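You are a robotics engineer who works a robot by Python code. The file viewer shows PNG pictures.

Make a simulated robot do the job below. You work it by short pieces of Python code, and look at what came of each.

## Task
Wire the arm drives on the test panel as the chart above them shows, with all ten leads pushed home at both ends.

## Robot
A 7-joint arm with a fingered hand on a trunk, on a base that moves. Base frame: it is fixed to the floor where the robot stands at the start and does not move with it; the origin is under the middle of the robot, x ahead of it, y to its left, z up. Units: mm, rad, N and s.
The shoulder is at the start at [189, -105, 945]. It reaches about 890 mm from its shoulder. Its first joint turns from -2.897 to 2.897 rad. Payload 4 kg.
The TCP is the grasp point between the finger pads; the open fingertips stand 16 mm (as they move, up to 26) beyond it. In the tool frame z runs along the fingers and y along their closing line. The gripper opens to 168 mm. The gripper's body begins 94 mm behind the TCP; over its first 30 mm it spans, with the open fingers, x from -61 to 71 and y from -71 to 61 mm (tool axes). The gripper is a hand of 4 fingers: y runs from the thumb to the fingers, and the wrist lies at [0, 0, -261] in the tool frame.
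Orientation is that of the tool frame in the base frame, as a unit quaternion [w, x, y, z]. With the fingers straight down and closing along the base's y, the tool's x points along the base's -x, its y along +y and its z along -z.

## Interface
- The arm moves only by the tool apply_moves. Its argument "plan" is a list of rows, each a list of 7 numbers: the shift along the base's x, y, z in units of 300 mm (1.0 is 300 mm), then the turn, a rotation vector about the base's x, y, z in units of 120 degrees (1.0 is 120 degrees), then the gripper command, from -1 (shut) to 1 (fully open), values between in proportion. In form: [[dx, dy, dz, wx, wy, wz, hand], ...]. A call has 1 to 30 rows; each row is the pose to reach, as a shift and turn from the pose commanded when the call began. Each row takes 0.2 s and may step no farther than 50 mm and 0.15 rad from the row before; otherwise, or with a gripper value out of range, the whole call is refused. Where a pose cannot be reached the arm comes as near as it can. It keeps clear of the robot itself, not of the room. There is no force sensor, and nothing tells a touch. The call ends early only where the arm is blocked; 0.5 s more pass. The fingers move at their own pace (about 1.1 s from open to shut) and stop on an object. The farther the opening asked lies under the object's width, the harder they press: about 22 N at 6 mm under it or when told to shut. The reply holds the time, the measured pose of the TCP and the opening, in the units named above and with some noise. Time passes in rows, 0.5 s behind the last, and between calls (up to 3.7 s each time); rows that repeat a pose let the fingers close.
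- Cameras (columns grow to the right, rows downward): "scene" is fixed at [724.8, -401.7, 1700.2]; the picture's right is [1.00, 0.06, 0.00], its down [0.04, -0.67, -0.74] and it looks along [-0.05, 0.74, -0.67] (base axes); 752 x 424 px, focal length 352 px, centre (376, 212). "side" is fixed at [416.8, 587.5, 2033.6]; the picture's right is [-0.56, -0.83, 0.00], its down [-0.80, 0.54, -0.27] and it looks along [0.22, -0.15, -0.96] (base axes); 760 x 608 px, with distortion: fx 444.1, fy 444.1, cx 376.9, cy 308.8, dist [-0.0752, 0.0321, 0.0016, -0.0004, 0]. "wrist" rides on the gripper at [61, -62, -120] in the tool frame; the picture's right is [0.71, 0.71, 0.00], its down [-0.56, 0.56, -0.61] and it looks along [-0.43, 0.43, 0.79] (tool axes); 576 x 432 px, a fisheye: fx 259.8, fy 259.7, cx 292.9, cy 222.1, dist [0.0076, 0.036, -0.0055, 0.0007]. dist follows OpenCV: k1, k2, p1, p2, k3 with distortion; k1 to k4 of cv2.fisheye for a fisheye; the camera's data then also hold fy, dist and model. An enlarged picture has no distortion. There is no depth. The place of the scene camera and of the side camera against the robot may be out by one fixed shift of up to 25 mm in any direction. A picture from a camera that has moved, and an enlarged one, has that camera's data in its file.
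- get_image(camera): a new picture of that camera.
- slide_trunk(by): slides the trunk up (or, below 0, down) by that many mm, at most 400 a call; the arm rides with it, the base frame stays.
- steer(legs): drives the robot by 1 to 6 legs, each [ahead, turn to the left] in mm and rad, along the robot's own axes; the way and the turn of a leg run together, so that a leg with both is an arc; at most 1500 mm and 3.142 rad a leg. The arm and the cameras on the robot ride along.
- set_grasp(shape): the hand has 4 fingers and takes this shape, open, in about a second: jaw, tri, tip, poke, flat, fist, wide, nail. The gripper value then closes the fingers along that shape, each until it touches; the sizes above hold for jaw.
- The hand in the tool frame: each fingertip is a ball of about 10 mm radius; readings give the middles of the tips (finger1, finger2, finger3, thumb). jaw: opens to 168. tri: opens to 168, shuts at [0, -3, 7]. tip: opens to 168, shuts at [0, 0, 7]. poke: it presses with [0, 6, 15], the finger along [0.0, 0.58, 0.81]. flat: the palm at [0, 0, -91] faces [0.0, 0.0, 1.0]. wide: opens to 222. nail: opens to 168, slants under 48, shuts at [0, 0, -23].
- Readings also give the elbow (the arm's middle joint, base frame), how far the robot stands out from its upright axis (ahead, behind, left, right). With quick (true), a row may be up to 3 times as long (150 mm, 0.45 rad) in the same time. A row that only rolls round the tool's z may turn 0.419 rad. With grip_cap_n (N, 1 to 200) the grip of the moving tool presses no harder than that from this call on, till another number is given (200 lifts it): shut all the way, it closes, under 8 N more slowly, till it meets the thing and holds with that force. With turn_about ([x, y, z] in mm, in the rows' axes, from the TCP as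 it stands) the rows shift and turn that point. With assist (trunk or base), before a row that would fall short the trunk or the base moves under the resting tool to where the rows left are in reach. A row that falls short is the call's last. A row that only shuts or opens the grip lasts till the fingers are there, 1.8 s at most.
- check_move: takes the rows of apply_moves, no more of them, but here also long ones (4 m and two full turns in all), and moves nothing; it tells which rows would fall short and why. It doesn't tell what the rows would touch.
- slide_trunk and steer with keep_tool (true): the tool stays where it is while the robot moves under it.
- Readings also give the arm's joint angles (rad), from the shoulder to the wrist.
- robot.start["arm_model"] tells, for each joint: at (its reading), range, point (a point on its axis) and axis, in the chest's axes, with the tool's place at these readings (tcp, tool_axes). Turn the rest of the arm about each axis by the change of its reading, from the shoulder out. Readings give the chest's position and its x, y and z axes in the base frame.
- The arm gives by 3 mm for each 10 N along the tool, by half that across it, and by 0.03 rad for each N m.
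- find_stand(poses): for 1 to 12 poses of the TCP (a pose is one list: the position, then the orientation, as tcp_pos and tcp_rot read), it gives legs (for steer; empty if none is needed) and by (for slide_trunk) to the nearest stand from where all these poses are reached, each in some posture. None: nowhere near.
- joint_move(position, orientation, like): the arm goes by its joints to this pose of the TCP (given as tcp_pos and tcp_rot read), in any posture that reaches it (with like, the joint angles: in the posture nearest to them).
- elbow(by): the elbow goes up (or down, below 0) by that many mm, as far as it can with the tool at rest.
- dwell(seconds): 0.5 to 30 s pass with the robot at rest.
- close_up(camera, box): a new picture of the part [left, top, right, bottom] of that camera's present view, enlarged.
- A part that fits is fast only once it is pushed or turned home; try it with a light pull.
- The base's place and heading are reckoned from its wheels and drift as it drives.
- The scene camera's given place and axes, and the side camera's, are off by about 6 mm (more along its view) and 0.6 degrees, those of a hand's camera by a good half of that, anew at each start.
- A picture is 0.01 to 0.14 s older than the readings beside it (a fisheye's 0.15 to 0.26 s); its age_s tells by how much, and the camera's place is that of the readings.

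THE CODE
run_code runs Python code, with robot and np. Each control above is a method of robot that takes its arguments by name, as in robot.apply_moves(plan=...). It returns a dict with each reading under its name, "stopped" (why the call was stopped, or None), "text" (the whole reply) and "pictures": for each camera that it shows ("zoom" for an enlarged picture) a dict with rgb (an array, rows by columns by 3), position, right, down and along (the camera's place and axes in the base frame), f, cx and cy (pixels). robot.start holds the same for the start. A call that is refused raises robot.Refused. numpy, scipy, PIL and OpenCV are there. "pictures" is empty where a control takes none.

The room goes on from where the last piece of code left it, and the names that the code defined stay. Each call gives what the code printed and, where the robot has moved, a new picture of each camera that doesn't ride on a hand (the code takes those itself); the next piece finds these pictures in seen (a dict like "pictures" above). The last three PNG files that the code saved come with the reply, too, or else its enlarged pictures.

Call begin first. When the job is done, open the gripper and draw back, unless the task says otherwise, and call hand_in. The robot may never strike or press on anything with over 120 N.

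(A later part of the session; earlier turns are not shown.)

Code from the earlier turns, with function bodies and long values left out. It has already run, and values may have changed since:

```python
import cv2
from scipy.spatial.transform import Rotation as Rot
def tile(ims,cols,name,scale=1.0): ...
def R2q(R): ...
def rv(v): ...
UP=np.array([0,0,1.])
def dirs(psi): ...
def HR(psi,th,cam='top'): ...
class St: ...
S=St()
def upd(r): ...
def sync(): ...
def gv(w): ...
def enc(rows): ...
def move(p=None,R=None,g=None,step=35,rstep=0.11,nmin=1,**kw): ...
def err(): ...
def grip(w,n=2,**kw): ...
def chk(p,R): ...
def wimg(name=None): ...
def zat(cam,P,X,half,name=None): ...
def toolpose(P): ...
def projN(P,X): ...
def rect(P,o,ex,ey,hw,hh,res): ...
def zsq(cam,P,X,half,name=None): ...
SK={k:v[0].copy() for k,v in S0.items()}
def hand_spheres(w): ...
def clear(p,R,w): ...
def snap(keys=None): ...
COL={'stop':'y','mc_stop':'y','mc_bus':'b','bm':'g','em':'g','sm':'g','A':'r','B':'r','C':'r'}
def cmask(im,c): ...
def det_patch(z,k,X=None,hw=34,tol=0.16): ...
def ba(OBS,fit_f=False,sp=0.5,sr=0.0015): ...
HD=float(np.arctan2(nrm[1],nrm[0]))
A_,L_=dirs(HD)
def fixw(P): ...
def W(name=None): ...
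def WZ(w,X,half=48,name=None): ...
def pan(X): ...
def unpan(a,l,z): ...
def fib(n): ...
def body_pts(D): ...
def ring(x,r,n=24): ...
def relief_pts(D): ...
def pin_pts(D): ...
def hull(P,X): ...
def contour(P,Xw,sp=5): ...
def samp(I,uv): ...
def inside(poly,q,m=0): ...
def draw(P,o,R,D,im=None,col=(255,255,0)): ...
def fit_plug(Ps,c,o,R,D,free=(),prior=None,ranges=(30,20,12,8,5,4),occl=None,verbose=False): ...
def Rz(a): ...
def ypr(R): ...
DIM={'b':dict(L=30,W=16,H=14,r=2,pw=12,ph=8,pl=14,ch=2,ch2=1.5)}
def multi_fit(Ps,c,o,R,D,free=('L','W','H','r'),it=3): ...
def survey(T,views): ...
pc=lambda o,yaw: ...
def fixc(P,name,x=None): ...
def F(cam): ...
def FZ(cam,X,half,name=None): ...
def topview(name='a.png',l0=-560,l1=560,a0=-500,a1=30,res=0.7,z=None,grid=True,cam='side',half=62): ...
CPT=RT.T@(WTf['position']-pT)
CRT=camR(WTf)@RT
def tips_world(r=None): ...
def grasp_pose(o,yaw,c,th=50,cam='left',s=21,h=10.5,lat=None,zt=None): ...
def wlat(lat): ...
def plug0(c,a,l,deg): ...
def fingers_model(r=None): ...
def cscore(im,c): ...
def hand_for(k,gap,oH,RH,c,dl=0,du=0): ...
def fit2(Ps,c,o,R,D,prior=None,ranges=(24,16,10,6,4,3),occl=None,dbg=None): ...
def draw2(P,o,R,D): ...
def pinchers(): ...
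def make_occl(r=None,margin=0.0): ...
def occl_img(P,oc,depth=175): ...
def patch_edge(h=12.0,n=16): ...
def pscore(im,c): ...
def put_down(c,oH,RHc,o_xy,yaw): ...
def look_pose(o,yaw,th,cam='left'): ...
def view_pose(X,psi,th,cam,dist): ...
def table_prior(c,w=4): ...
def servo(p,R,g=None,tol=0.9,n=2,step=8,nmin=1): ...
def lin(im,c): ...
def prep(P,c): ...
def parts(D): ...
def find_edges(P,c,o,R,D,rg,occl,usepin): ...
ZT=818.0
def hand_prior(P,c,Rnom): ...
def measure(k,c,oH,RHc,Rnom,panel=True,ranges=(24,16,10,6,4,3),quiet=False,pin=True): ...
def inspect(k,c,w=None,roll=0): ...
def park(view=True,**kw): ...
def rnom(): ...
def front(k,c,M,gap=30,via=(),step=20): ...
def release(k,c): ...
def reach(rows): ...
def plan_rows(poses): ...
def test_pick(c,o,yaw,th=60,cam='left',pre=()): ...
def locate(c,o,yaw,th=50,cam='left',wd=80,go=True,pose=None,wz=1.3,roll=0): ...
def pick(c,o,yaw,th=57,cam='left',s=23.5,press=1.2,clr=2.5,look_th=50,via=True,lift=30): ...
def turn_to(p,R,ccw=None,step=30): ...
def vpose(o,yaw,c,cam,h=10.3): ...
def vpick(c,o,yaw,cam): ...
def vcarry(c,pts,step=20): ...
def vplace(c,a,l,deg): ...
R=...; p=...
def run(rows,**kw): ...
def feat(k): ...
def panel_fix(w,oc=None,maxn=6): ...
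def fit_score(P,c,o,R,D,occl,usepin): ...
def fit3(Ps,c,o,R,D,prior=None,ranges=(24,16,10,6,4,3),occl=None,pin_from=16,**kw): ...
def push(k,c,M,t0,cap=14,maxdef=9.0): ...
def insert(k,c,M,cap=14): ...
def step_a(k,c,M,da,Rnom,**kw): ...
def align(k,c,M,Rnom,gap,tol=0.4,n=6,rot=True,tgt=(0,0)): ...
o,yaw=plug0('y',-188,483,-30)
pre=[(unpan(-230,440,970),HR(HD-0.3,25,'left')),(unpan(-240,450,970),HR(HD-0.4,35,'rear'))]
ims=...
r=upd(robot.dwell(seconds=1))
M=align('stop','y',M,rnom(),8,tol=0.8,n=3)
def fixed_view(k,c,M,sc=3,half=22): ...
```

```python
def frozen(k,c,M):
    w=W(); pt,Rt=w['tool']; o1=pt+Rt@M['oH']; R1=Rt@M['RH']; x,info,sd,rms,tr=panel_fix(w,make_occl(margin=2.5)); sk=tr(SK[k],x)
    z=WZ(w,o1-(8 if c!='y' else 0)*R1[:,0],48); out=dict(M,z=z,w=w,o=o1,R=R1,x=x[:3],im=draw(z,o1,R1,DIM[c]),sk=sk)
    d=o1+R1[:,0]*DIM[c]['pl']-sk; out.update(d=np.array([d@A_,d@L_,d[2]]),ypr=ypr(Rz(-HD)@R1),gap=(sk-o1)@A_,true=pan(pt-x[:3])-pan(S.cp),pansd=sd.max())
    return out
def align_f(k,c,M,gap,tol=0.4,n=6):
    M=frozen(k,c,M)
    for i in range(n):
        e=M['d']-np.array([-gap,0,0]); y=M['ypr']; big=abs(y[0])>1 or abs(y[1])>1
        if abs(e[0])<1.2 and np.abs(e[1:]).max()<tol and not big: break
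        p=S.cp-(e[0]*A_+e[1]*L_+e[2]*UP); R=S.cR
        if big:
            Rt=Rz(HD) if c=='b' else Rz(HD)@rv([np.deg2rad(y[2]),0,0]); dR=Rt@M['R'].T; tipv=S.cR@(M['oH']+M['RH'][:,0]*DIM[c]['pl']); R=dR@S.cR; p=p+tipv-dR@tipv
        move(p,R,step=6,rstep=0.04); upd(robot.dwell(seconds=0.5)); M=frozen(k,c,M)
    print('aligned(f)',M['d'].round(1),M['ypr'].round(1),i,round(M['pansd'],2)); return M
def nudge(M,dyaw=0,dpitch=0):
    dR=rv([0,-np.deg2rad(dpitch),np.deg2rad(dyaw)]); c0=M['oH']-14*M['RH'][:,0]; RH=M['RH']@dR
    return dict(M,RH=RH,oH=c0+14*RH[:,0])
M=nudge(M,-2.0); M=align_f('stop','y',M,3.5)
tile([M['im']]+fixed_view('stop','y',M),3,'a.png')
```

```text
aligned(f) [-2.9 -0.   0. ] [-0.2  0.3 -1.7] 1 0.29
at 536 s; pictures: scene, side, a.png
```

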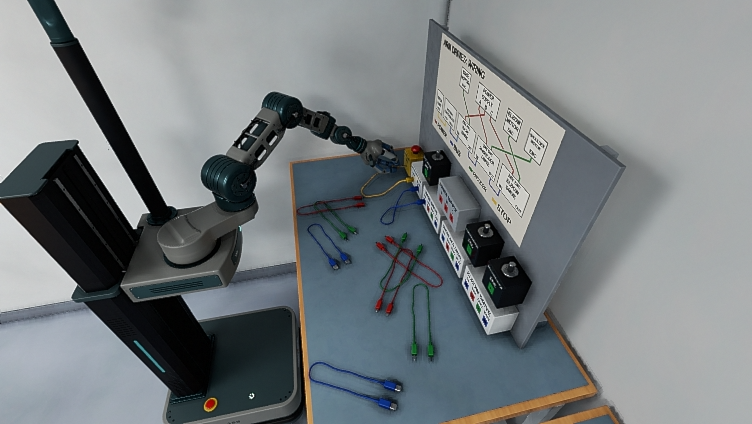

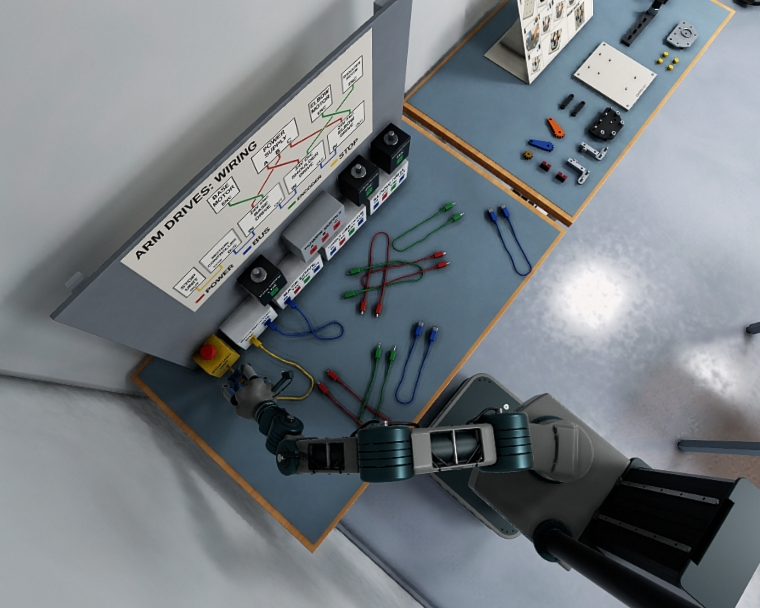

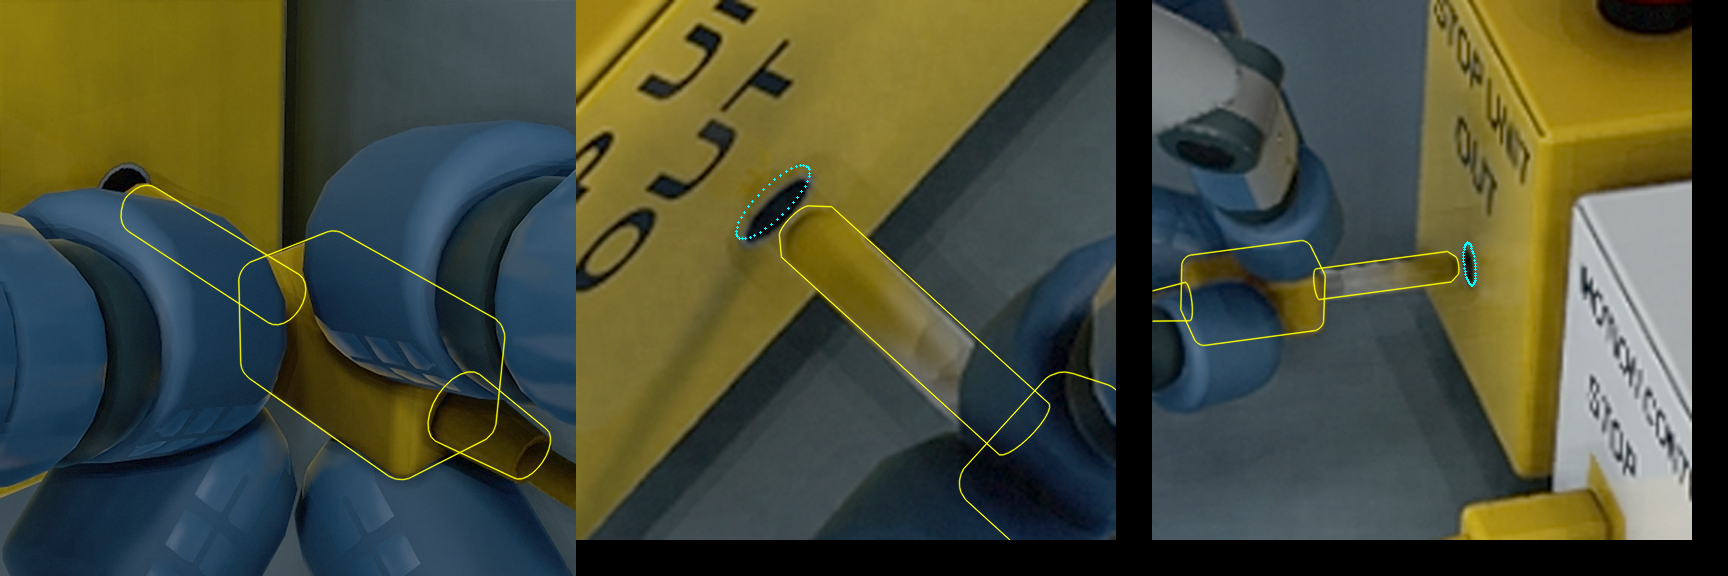

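```python
S.t0=M['true'][0]
M,ims,ok=push('stop','y',M,S.t0); print(ok,S.r['fingertips'])
if ok: release('stop','y')
tile(ims+[FZ('side',SK['stop'],40)['rgb']],3,'a.png',0.8)
```

```text
[gap 30.7 df 0.5 s -21.2 fc 30] [gap 27.2 df 0.0 s -21.2 fc 29] [gap 23.5 df -0.2 s -21.4 fc 27] [gap 19.6 df 0.6 s -21.1 fc 23] [gap 18.5 df 3.7 s -20.8 fc 21] [gap 14.7 df 3.0 s -20.9 fc 17] [gap 12.9 df 4.0 s -20.7 fc 15] [gap 11.7 df 5.5 s -20.4 fc 14] [gap 11.4 df 7.0 s -20.4 fc 13] [gap 11.0 df 8.3 s -20.6 fc 13] [gap 8.5 df 7.6 s -20.4 fc 12] [gap 5.5 df 6.9 s -20.7 fc 7] [gap 2.8 df 6.3 s -20.8 fc 5] [gap 0.3 df 5.7 s -20.7 fc 2] [gap 0.4 df 7.6 s -20.6 fc 1] [gap 0.2 df -1.3 s -21.7 fc 4]   pull 1.3 gap 0.4 -> 0.2
True [[19.9, -0.6, 6.9], [0.7, 18.7, 6.2], [-7.8, -0.2, 1.9], [-0.3, -11.1, 3.4]]
at 578 s; pictures: scene, side, a.png
```

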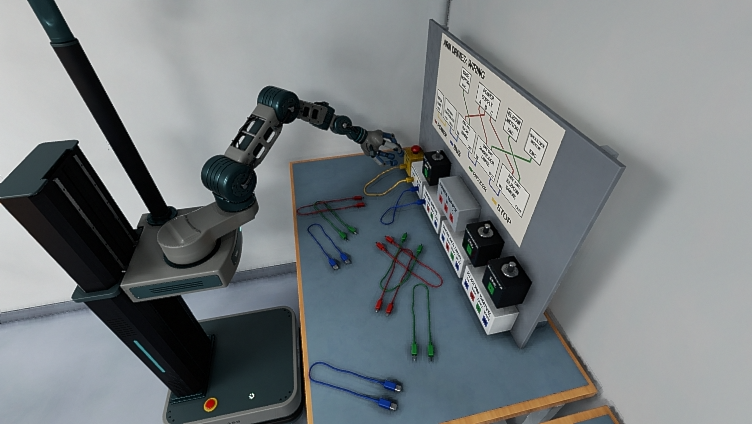

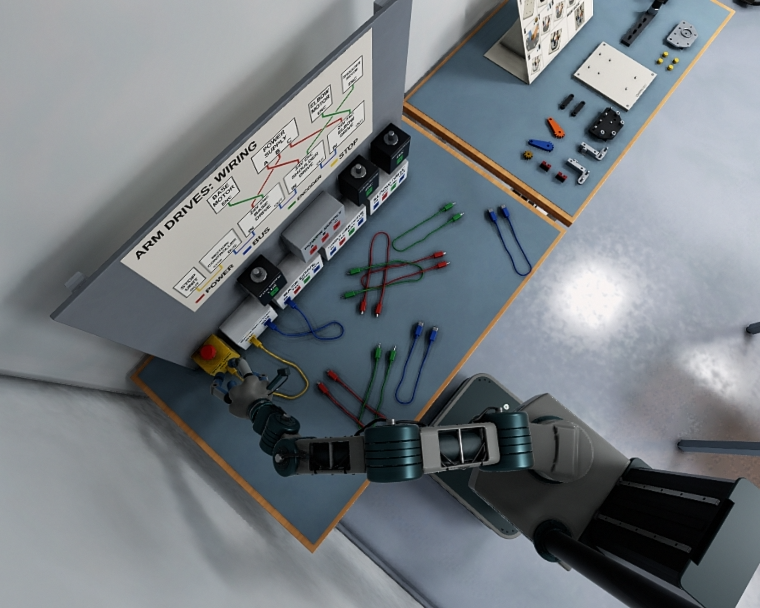

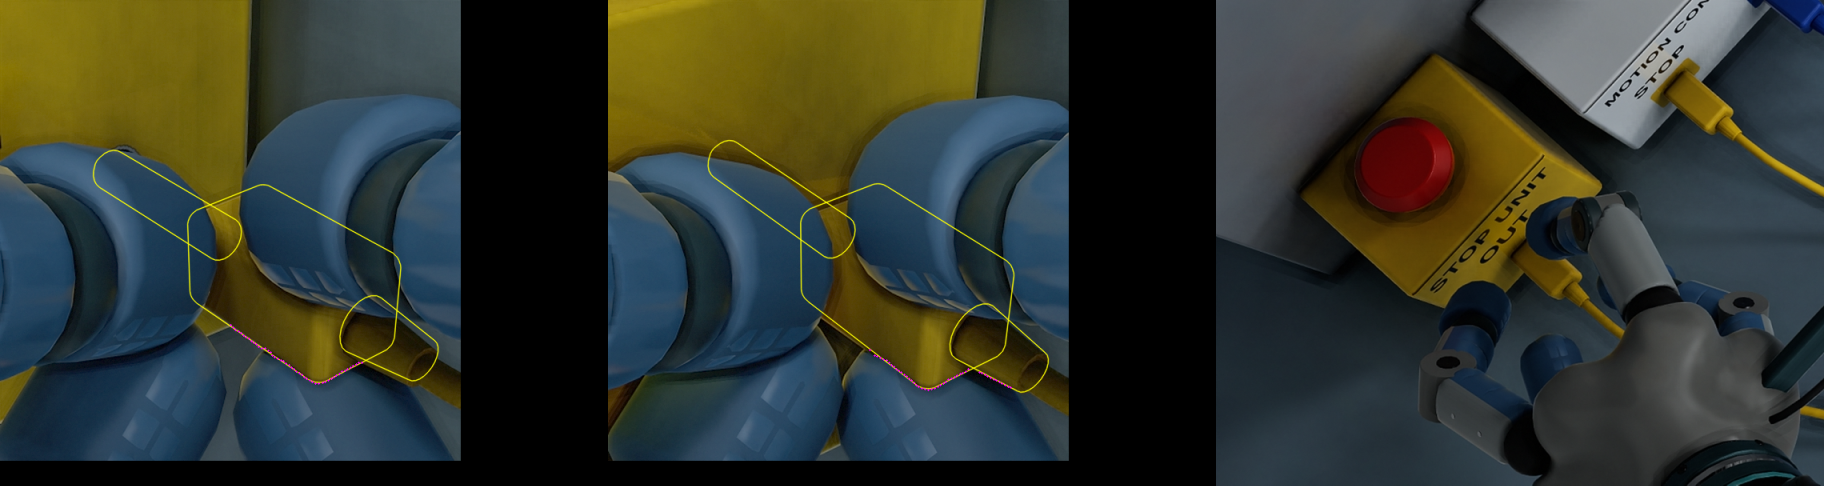

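```python
move(unpan(-200,400,980),g=gv(40)); move(unpan(-260,200,1000),HR(HD,35,'rear')); move(unpan(-260,-100,1000),HR(HD-0.3,35,'left')); print(S.q)
J1=pan(np.array(S.r['chest position'])+60*np.array(S.r['chest axes'][0])); print(J1)
for nm,c_,a,l,deg in [('G2b','g',-198,-335,-105),('G2a','g',-158,-348,-105),('R2a','r',-230,-203,-125),('R2b','r',-258,-183,-120),('B3a','b',-280,-410,-30),('B3b','b',-301,-447,-30),('G1a','g',-78,-8,55),('G1b','g',-112,55,55),('B2a','b',-327,12,-70),('G3a','g',-280,132,-62)]:
    o,yaw=plug0(c_,a,l,deg); print(nm,round(np.hypot(a-J1[0],l-J1[1])),end=' '); test_pick(c_,o,yaw,th=57)
```

```text
[-0.36  1.12 -0.07  2.3  -0.28  0.33  0.48]
[-760.98   58.17 1097.71]
G2b 687 would fall short: row 3, 4 (row 3: joint 5 at its end (1 is at the shoulder); short by 4.0 mm and 0.017 rad; another posture of the arm reaches the last pose; with assist the robot looks for a place f [-2.5 59.1] [31.1 36.6]
G2a 727 would fall short: row 3, 4, 5 (row 3: the arm can't take that pose from this posture; short by 25.0 mm and 0.14 rad; no clear posture reaches the last pose from here; it does with the base 100.0 mm ah [-2.5 19.1] [31.1 -3.4]
R2a 592 would fall short: row 4, 5, 6 (row 4: joint 5 at its end (1 is at the shoulder); short by 19.0 mm and 0.314 rad; no clear posture reaches the last pose from here; it does with the base 100.0 mm ahead  [-2.5 42.4] [31.1 17.8]
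R2b 558 would fall short: row 4, 5, 6 (row 4: joint 5 at its end (1 is at the shoulder); short by 6.0 mm and 0.14 rad; no clear posture reaches the last pose from here; it does with the base 100.0 mm ahead an [-2.5 86.8] [31.1 63.1]
B3a 671 every row is in reach [ -1.7 248.3] [ 32.1 258.5]
B3b 683 every row is in reach [ -1.7 269.3] [ 32.1 279.5]
G1a 686 every row is in reach [-2.5 42.7] [31.1 60.4]
G1b 649 every row is in reach [-2.5 76.7] [31.1 94.4]
B2a 436 every row is in reach [ -1.7 257. ] [ 32.1 253.7]
G3a 487 every row is in reach [ -2.5 229.7] [ 31.1 231. ]
at 587 s; pictures: scene, side
```

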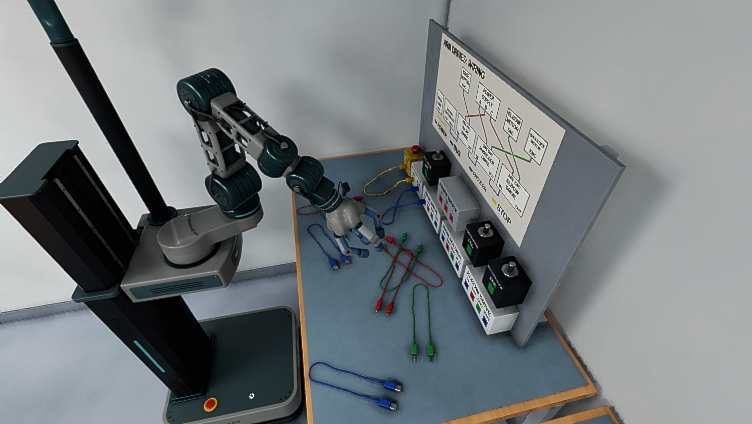

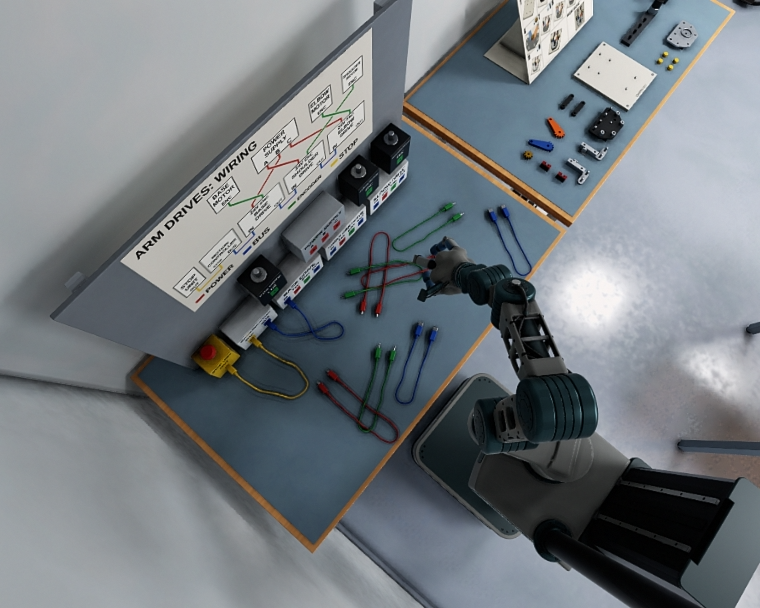

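```python
def vR(a,l,yaw,cam):
    v=np.array([a-J1[0],l-J1[1]]); d=np.linalg.norm(v); t=float(np.clip((d-680)/261,0,0.2)); rad=(v[0]*A_+v[1]*L_)/d
    return rv(np.cross(rad,UP)*t)@HR(yaw,0,cam),t
def vpose(o,yaw,c,cam,h=10.3):
    cc=np.r_[(o-14*dirs(yaw)[0])[:2],ZT+h]; P=pan(cc); R,t=vR(P[0],P[1],yaw,cam); return cc+UP*16*t-6.6*R[:,2],R
def vcarry(c,pts,step=20):
    rows=[];p0=S.cp; y0=S.vyaw
    for a,l,h,deg in pts:
        y=HD+np.deg2rad(deg); R1,t=vR(a,l,y,S.vcam); p1=unpan(a,l,ZT+10.3+h+16*t)-6.6*R1[:,2]+S.vb; n=int(max(1,np.ceil(np.linalg.norm(p1-p0)/step),np.ceil(abs(y-y0)/0.10)))
        for k in range(1,n+1):
            p=p0+(p1-p0)*k/n; P=pan(p); rows.append((p,vR(P[0],P[1],y0+(y-y0)*k/n,S.vcam)[0],S.g))
        p0,y0=p1,y
    run(rows); S.vyaw=y0
def vmove(c,src,dst,cam='left',via=()):
    o,yaw=plug0(c,*src); ims=vpick(c,o,yaw,cam); S.vyaw=HD+np.deg2rad(src[2])+((S.vyaw-yaw+np.pi)%(2*np.pi)-np.pi)
    if via: vcarry(c,via,step=15)
    return vplace(c,*dst),ims
(o_b,y_b),ims=vmove('r',(-258,-183,-120),(-330,-135,-70))
(o,yaw),im2=vmove('r',(-230,-203,-125),(-228,-228,-65)); ims+=im2
M,im2=pick('r',o,yaw,th=57); ims+=im2
tile(ims,4,'a.png',0.7)
```

```text
located [-264.8 -195.5  824.6] moved [ 0.3 -0.3  0.1] [-120.5   -0.4   -0.2] 183 21 0.37
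  vheld 22.0 [[17.7, -0.4, 6.2], [0.2, 19.8, 6.2], [-21.3, 0.6, 6.3], [-0.3, -17.3, 5.8]]
located [-243.  -226.2  824.1] moved [ -1.5 -12.7  -0.4] [-122.9    0.1   -0.5] 187 22 0.44
  vheld 18.0 [[15.0, 0.6, 5.2], [-0.1, 17.7, 5.4], [-15.0, 0.0, 5.7], [-0.4, -13.5, 4.8]]
located [-217.  -257.5  824.7] moved [  9.6 -14.7   0.2] [-75.4   0.   -0. ] 117 11 0.31
located [-217.6 -257.4  825.2] moved [-0.6 -0.   0.7] [-75.3   0.4   0. ] 91 12 0.51
  corr [-0.6 -3.1 -0. ]
located [-217.3 -257.3  825.2] moved [0.3 0.2 0. ] [-75.1   0.6  -0.1] 92 12 0.51
  corr [ 0.  -0.8 -0.2]
  down [12.2 12.9] [1.3 1.  3.9]
  held: pinch [-22.   -0.    4.2] ypr in hand [-7.7 -0.6 -0.4] 51 6 0.51 22.5 [[16.6, 0.6, 4.1], [-0.4, 16.1, 4.1], [-19.9, -0.2, 5.3], [-0.2, -19.1, 5.2]]
at 639 s; pictures: scene, side, a.png
```

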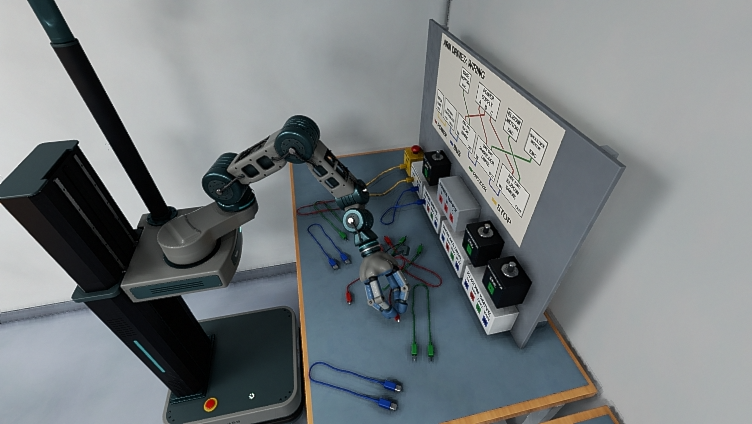

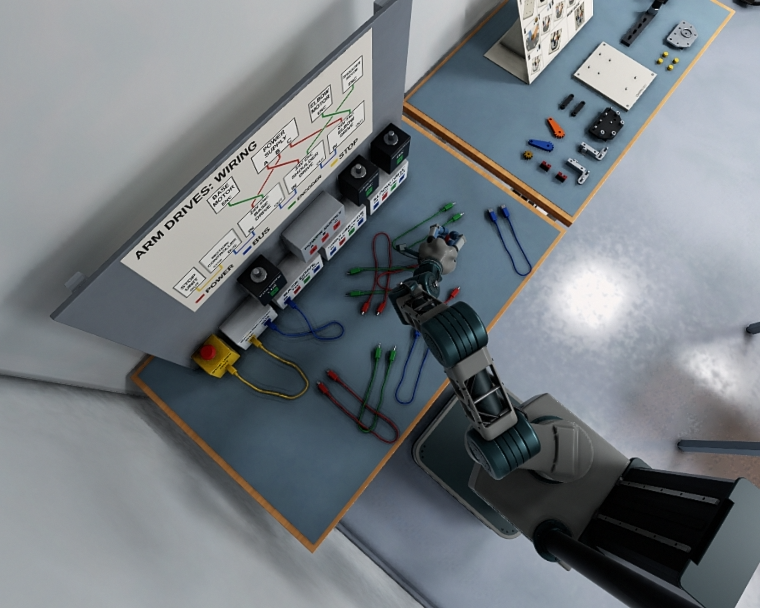

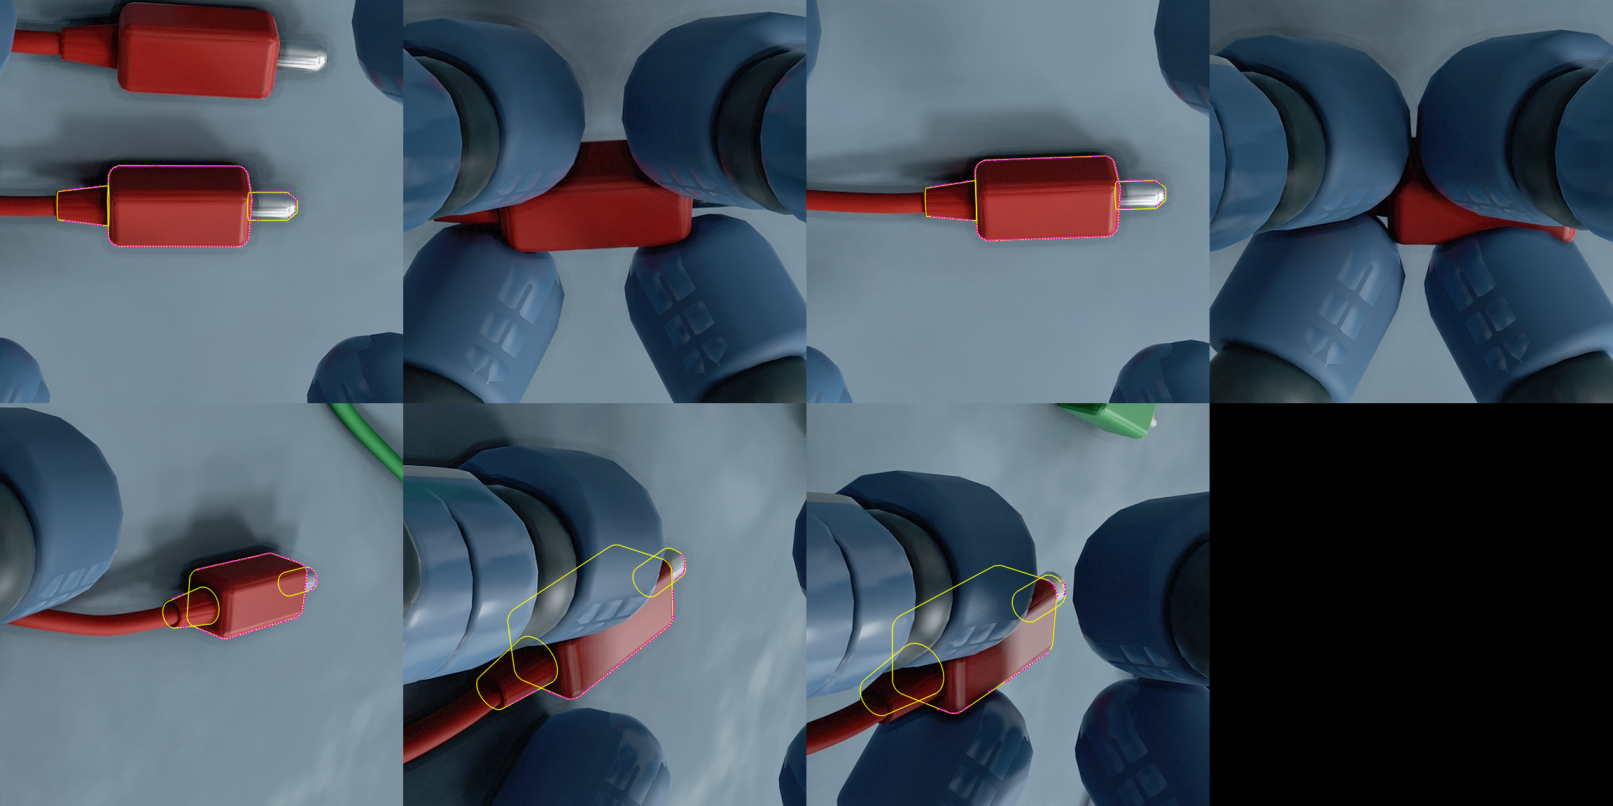

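```python
RH=rnom(); f=np.array(S.r['fingertips'])[pinchers()].mean(0); M=dict(M,RH=RH,oH=f+RH@np.array([22.5,0,-4]))
M=front('e_24','r',M,gap=20,via=[(S.cp+UP*35,S.cR)])
M=align('e_24','r',M,rnom(),8,tol=1.0,n=3)
tile([M['im']]+fixed_view('e_24','r',M),3,'a.png')
```

```text
tip [-18.94  -1.34   0.59] gap 28.4 ypr [-5.   0.2  0. ] pinch [-22.    0.    3.9] n70/8 r0.51 t-c [1.6 1.1 0.6] fcl 29.5 op 21.9 | pan n251 sd0.17 rms0.57
aligned [-7.5 -0.7  0.5] ypr [-1.1  0.   0.7] pinch [-22.    0.    3.8] 64 12 0.54 it 2
at 648 s; pictures: scene, side, a.png
```

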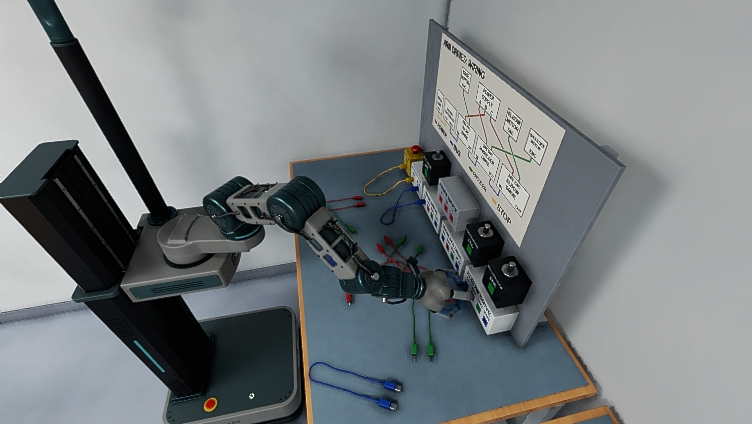

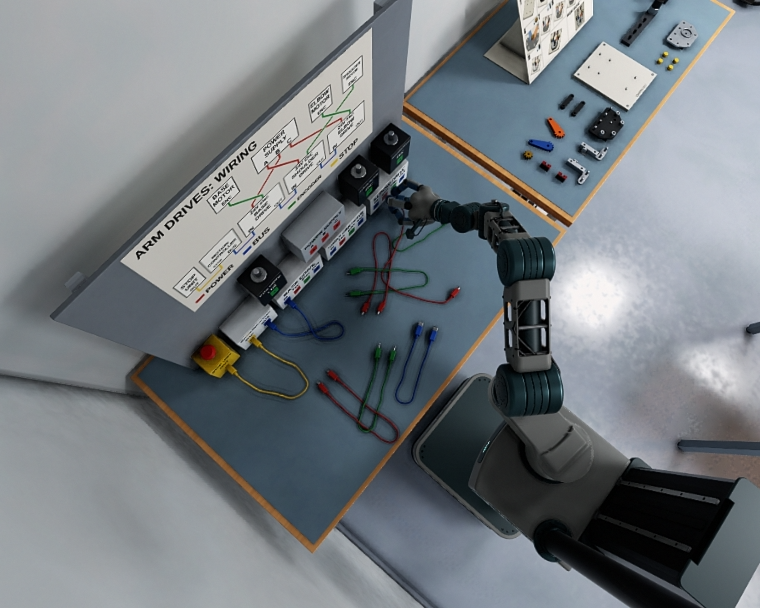

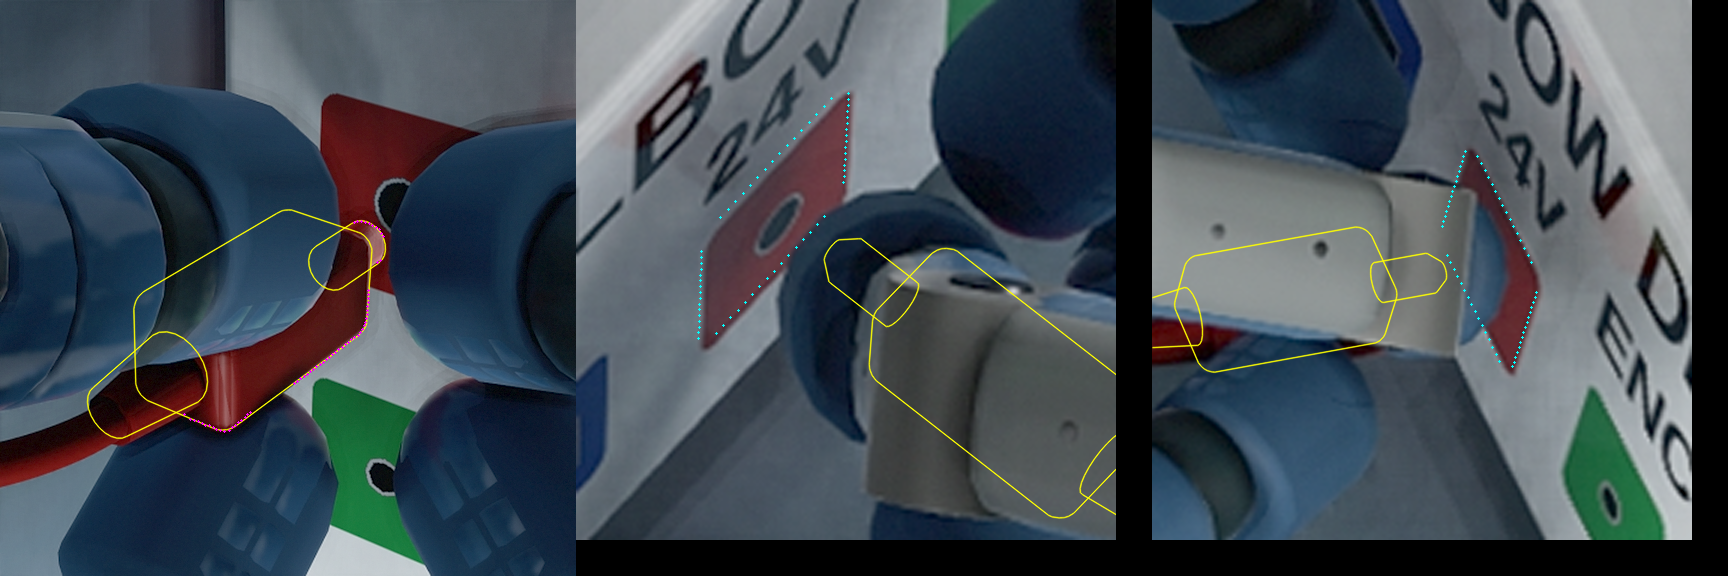

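```python
M,ims,ok=insert('e_24','r',M); print(ok,S.r['fingertips'])
if ok: release('e_24','r')
tile(ims+[FZ('scene',SK['e_24'],32)['rgb']],4,'a.png',0.7)
```

```text
aligned [-7.5 -0.7  0.5] ypr [-1.1  0.   0.7] pinch [-22.    0.    3.8] 64 12 0.54 it 0
aligned [-3.9 -0.8  0.4] ypr [-1.1  0.1  0.6] pinch [-22.    0.    3.8] 58 11 0.54 it 5
[gap 9.9 df -0.3 s -22.1 fc 11] [gap 8.4 df 1.0 s -21.1 fc 10] [gap 5.9 df 1.7 s -20.8 fc 9] [gap 5.1 df 3.6 s -20.4 fc 9] [gap 4.4 df 5.3 s -20.0 fc 8] [gap 4.6 df 6.3 s -19.2 fc 7] [gap 2.7 df 6.7 s -19.1 fc 5] [gap 1.2 df 6.6 s -19.0 fc 2] [gap 1.0 df -0.8 s -20.9 fc 2]   pull 0.8 gap 1.2 -> 1.0
True [[10.7, 0.7, 2.9], [0.2, 12.7, 2.9], [-19.4, -0.6, 6.3], [0.6, -19.0, 5.7]]
at 669 s; pictures: scene, side
```

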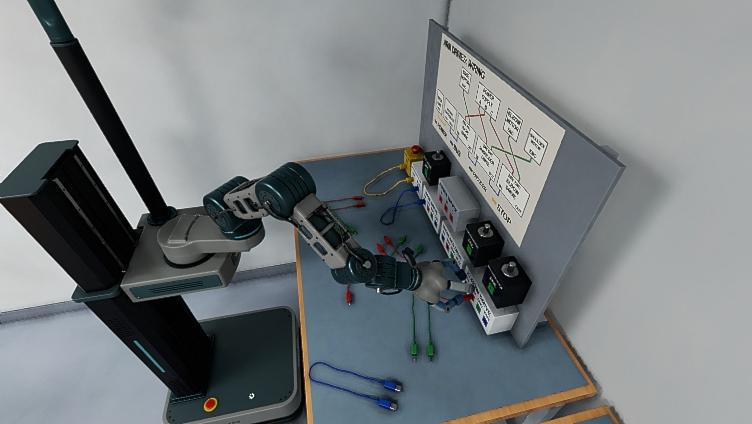

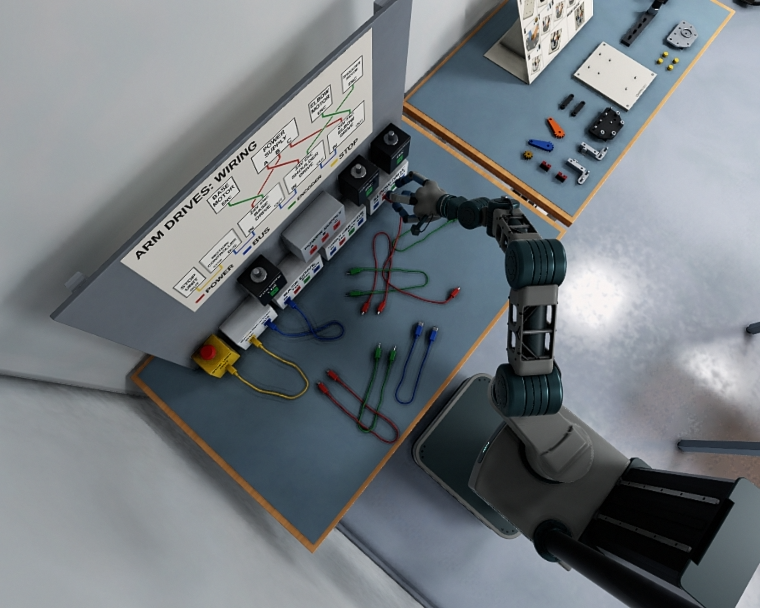

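```python
def push(k,c,M,t0,cap=14,maxdef=10.5):
    Rn=rnom(); s0=M['m'][0]; ok=False; ims=[]
    for i in range(26):
        df=t0-M['true'][0]; da=3.0 if df<4 else 2.0; g0=M['gap']
        if M['gap']>10 and M['d'][0]>4 and df<3: da=5
        M=step_a(k,c,M,da,Rn,grip_cap_n=cap if M['d'][0]>0.5 else 7); df=t0-M['true'][0]
        if i==1: ims.append(M['im'])
        if M['gap']<1.7 and df>7 and g0-M['gap']<0.6: ok=True; break
        if M['d'][0]<2.0 and df>3.8: print('stalled at the mouth'); break
        if df>maxdef or M['m'][0]-s0>6 or M['fclear']<-0.7: print('stalled'); break
    ims.append(M['im'])
    if ok:
        g0=M['gap']; M=step_a(k,c,M,-(df+2.5),Rn); print('\n  pull',round(M['true'][0]-t0,1),'gap',round(g0,1),'->',round(M['gap'],1))
        ok=M['gap']<1.9; move(S.cp+A_*max(0,M['true'][0]-t0+0.5))
    return M,ims,ok
def align(k,c,M,Rnom,gap,tol=0.45,n=7,rot=True,tgt=(0,0)):
    for i in range(n):
        e=M['d']-np.array([-gap,tgt[0],tgt[1]]); y=M['ypr']; big=rot and (abs(y[0])>1.6 or abs(y[1])>1.6 or (c=='b' and abs(y[2])>2.5))
        if abs(e[0])<1.3 and np.abs(e[1:]).max()<tol+0.04*i and not big: break
        if i>0 and np.abs(e).max()<2: e=0.6*e
        p=S.cp-(e[0]*A_+e[1]*L_+e[2]*UP); R=S.cR
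        if big:
            Rt=Rz(HD) if c=='b' else Rz(HD)@rv([np.deg2rad(y[2]),0,0]); dR=rv(0.8*Rot.from_matrix(Rt@M['R'].T).as_rotvec()); tipv=S.cR@(M['oH']+M['RH'][:,0]*DIM[c]['pl']); R=dR@S.cR; p=p+tipv-dR@tipv
        move(p,R,step=6,rstep=0.04); upd(robot.dwell(seconds=0.5))
        M=measure(k,c,M['oH'],M['RH'],Rnom,ranges=(12,8,5,4,3),quiet=True)
    print('aligned',M['d'].round(1),'ypr',M['ypr'].round(1),'pinch',M['m'].round(1),M['q']['n'],M['q']['npin'],M['q']['rms'],'it',i)
    return M
def inspect(k,w=None):
    c=COL[k]; w=W() if w is None else w; z=WZ(w,SK[k]-14*A_); x,info,sd,rms,tr=panel_fix(w,make_occl(margin=2.5)); sk=tr(SK[k],x)
    def pr(oo,RR):
        d=oo-sk; e=Rot.from_matrix(Rz(HD).T@RR).as_rotvec(); return np.r_[d@L_/0.3,d[2]/0.3,e[0]/(0.05 if c=='b' else 0.3),e[1]/0.03,e[2]/0.03]
    o1,R1,q=fit3([z],c,sk-0.8*A_,Rz(HD),DIM[c],prior=pr,occl=make_occl(margin=2.5),pin_from=0,ranges=(24,16,10,6,4,3))
    print(k,'gap %.2f'%((sk-o1)@A_),'lat %.2f up %.2f'%((o1-sk)@L_,(o1-sk)[2]),ypr(Rz(-HD)@R1).round(1),q['n'],q['rms'],'pan',sum(info.values()),sd.max().round(2))
    return draw2(z,o1,R1,DIM[c]),w
def insp_pose(k,dl=0): 
    R=HR(HD,38,'left'); X=SK[k]-14*A_+dl*L_; return X-R@(CPT+CRT[2]*225),R
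p,R=insp_pose('e_24'); print(clear(p,R,90),pan(p))
move(p,R,g=gv(90),step=15); upd(robot.dwell(seconds=0.6)); im,w=inspect('e_24')
tile([im,w['rgb']],2,'b.png')
park(l1=250,res=0.7)
```

```text
(np.float64(50.43165051577262), np.float64(0.5674081476858355)) [ -45.52 -183.    907.89]
e_24 gap 0.56 lat -0.11 up 0.08 [  1.4  -1.1 -12.4] 102 0.36 pan 364 0.15
at 675 s; pictures: scene, side, b.png, a.png
```

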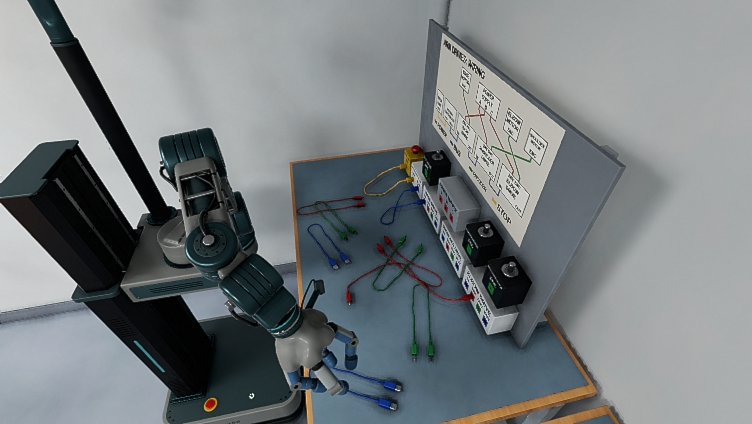

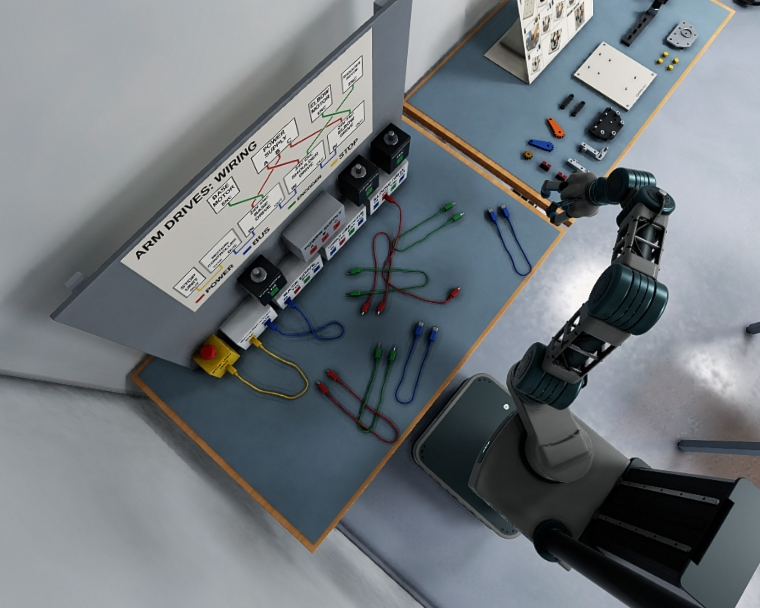

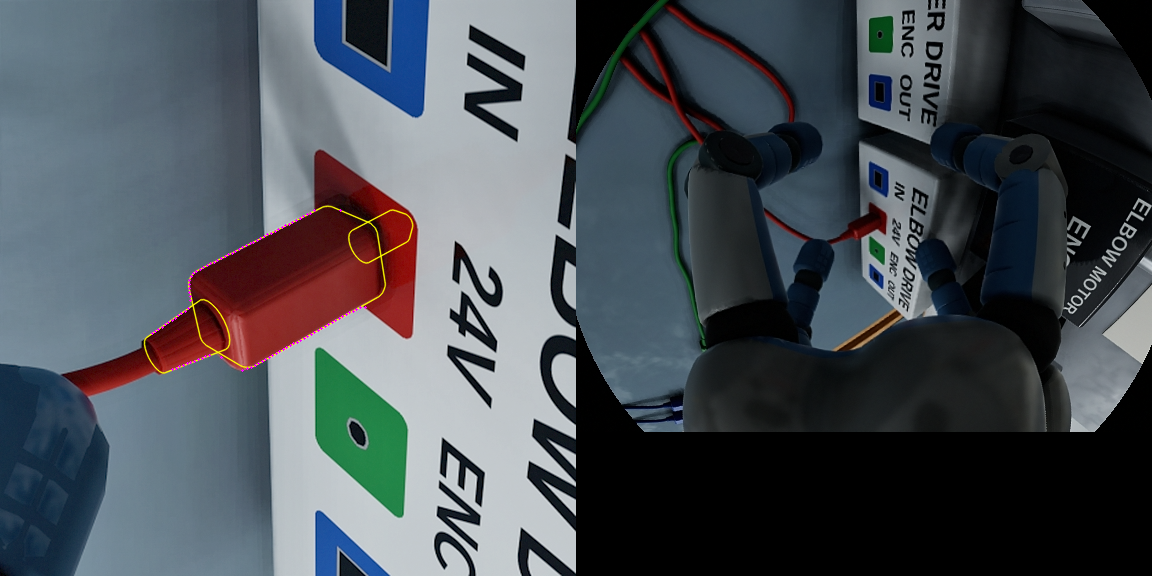

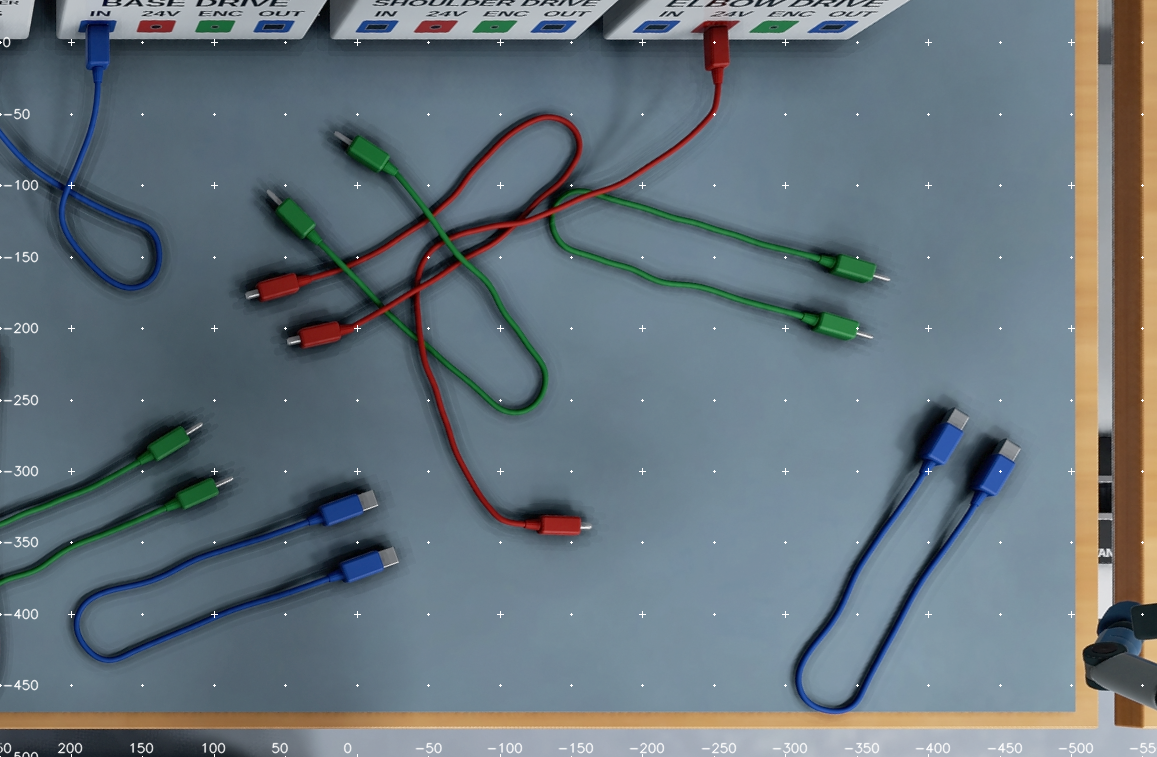

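```python
move(unpan(-330,-350,980),HR(HD-0.5,5,'left'))
(oB,yB),ims=vmove('b',(-280,-410,-30),(-262,-225,12),via=[(-275,-330,25,0)])
o,yaw=plug0('b',-301,-447,-30)
move(unpan(-330,-330,950),HR(HD-0.3,35,'left'))
if test_pick('b',o,yaw,th=57):
    M,im2=pick('b',o,yaw,th=57); ims+=im2
    M=front('e_in','b',M,gap=20,via=[(unpan(-260,-380,900),S.cR),(unpan(-170,-250,900),HR(HD,57,'left'))]); ims.append(M['im'])
tile(ims,3,'a.png',0.7)
```

```text
located [-269.1 -415.9  825.9] moved [-1.4  0.7  0.4] [-31.3  -0.5  -0. ] 197 46 0.52
  vheld 27.4 [[20.3, -0.4, 4.3], [0.3, 20.0, 5.1], [-17.3, 0.0, 5.2], [-0.4, -19.9, 4.3]]
every row is in reach [ -1.7 269.3] [ 32.1 279.5]
located [-288.3 -452.4  825. ] moved [ 0.2  1.7 -0.5] [-31.2  -0.4  -0.2] 177 46 0.5
located [-289.2 -453.5  826.3] moved [-0.6 -1.3  0.8] [-31.5  -0.7   0.1] 129 36 0.6
  corr [-2.  -2.1 -0.1]
located [-288.5 -451.3  826.2] moved [-0.   2.3 -0.2] [-31.4  -0.7   0. ] 141 47 0.59
  corr [-0.6  0.7  0.9]
  down [13.1 12.3] [0.6 1.4 3.6]
  held: pinch [-21.    0.1   1.6] ypr in hand [-3.9 -0.8  1.6] 107 18 0.57 25.2 [[17.4, -0.2, 5.2], [-0.1, 17.5, 4.8], [-22.1, 0.3, 6.6], [-0.2, -21.5, 6.2]]
tip [-17.36   2.49  -0.59] gap 30.9 ypr [ 0.5 -0.  -2.5] pinch [-21.3   0.1   2.3] n107/23 r0.44 t-c [ 2.4  2.2 -0.3] fcl 29.4 op 25.1 | pan n312 sd0.09 rms0.36
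at 716 s; pictures: scene, side, a.png
```

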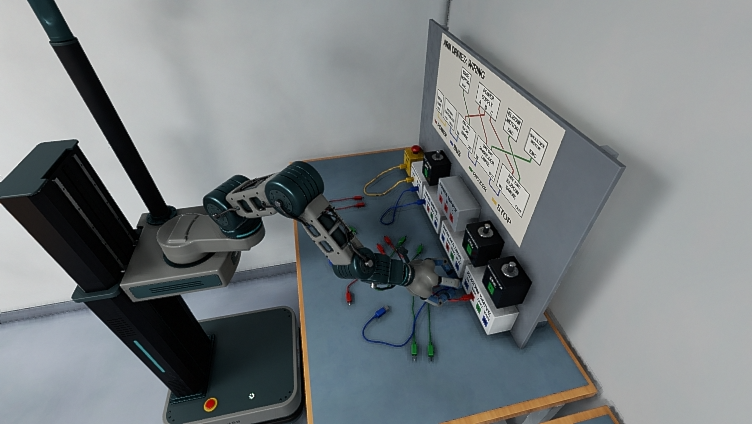

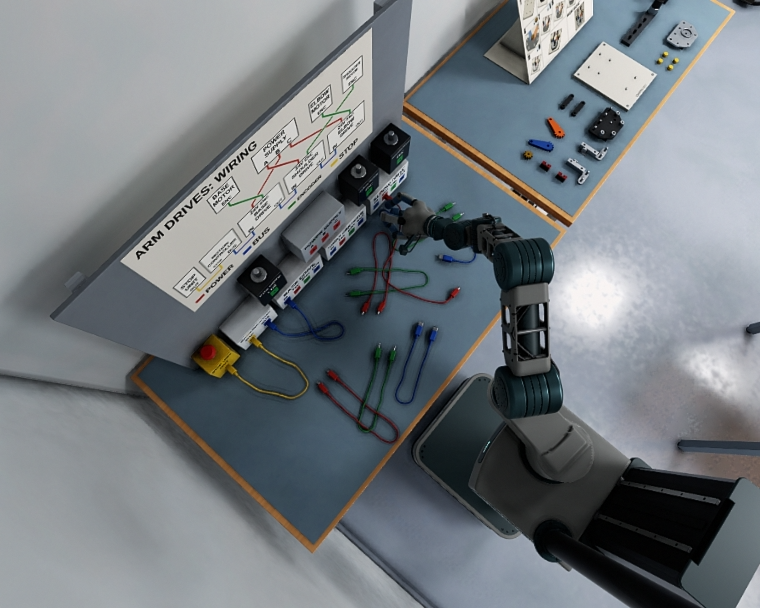

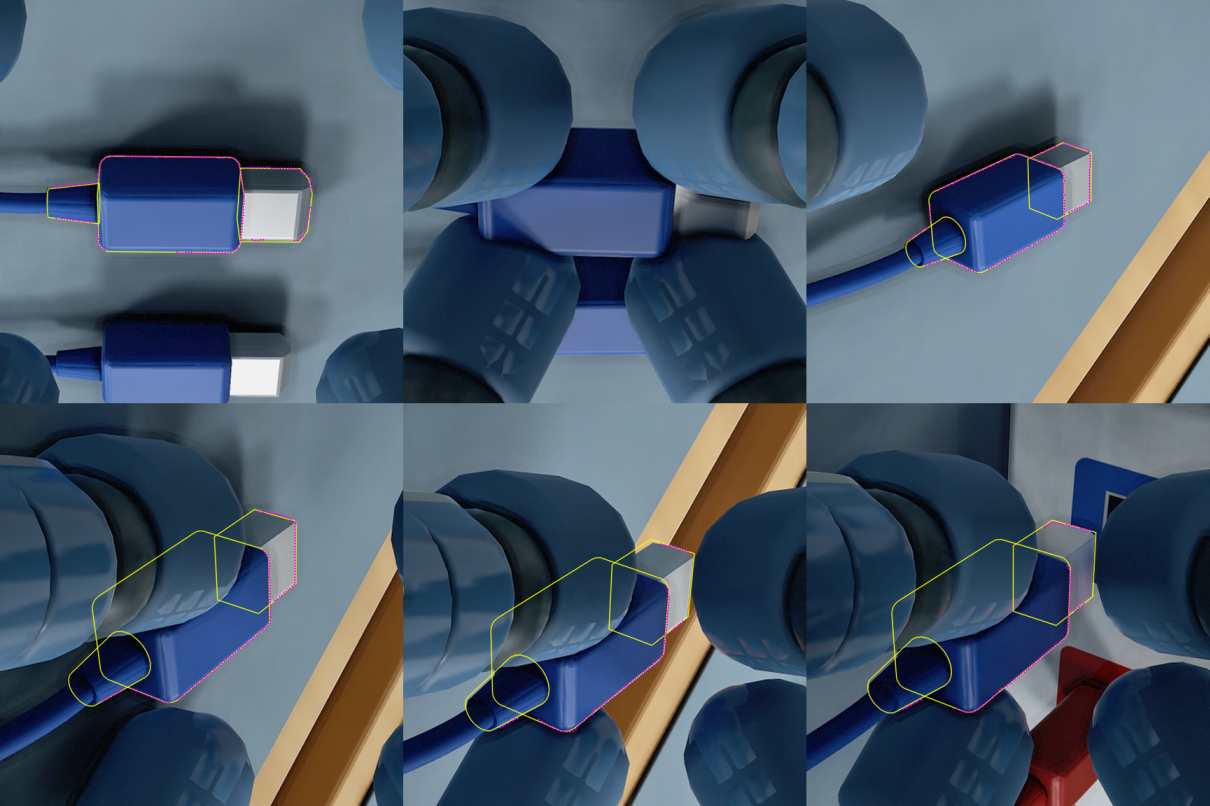

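```python
M,ims,ok=insert('e_in','b',M); print(ok,S.r['fingertips'])
tile(ims,3,'b.png',0.7)
if ok: release('e_in','b'); park(l1=100,l0=-450,a0=-420,res=0.7)
```

```text
aligned [-7.8 -0.8 -0.1] ypr [-1.1 -0.4 -0.3] pinch [-21.2   0.1   2.2] 102 20 0.52 it 2
aligned [-3.4  0.2 -0.2] ypr [-1.1 -0.3 -0.7] pinch [-21.1   0.1   2.2] 103 23 0.5 it 2
[gap 13.6 df -0.4 s -21.1 fc 12] [gap 11.3 df 0.4 s -21.2 fc 14] [gap 9.5 df 1.8 s -21.3 fc 14] [gap 7.4 df 2.3 s -21.4 fc 10] [gap 6.5 df 4.1 s -21.1 fc 8] [gap 5.7 df 5.2 s -20.9 fc 11] [gap 4.9 df 6.2 s -20.3 fc 11] [gap 0.9 df 4.5 s -20.7 fc 5] [gap 1.0 df 6.2 s -20.4 fc 5] [gap 0.8 df 7.9 s -20.1 fc 5] [gap 1.3 df -0.8 s -21.3 fc 3] 
  pull 0.8 gap 0.8 -> 1.3
True [[11.8, 0.3, 2.6], [0.2, 12.1, 2.6], [-21.8, 0.3, 5.8], [0.6, -19.0, 6.3]]
at 742 s; pictures: scene, side, b.png, a.png
```

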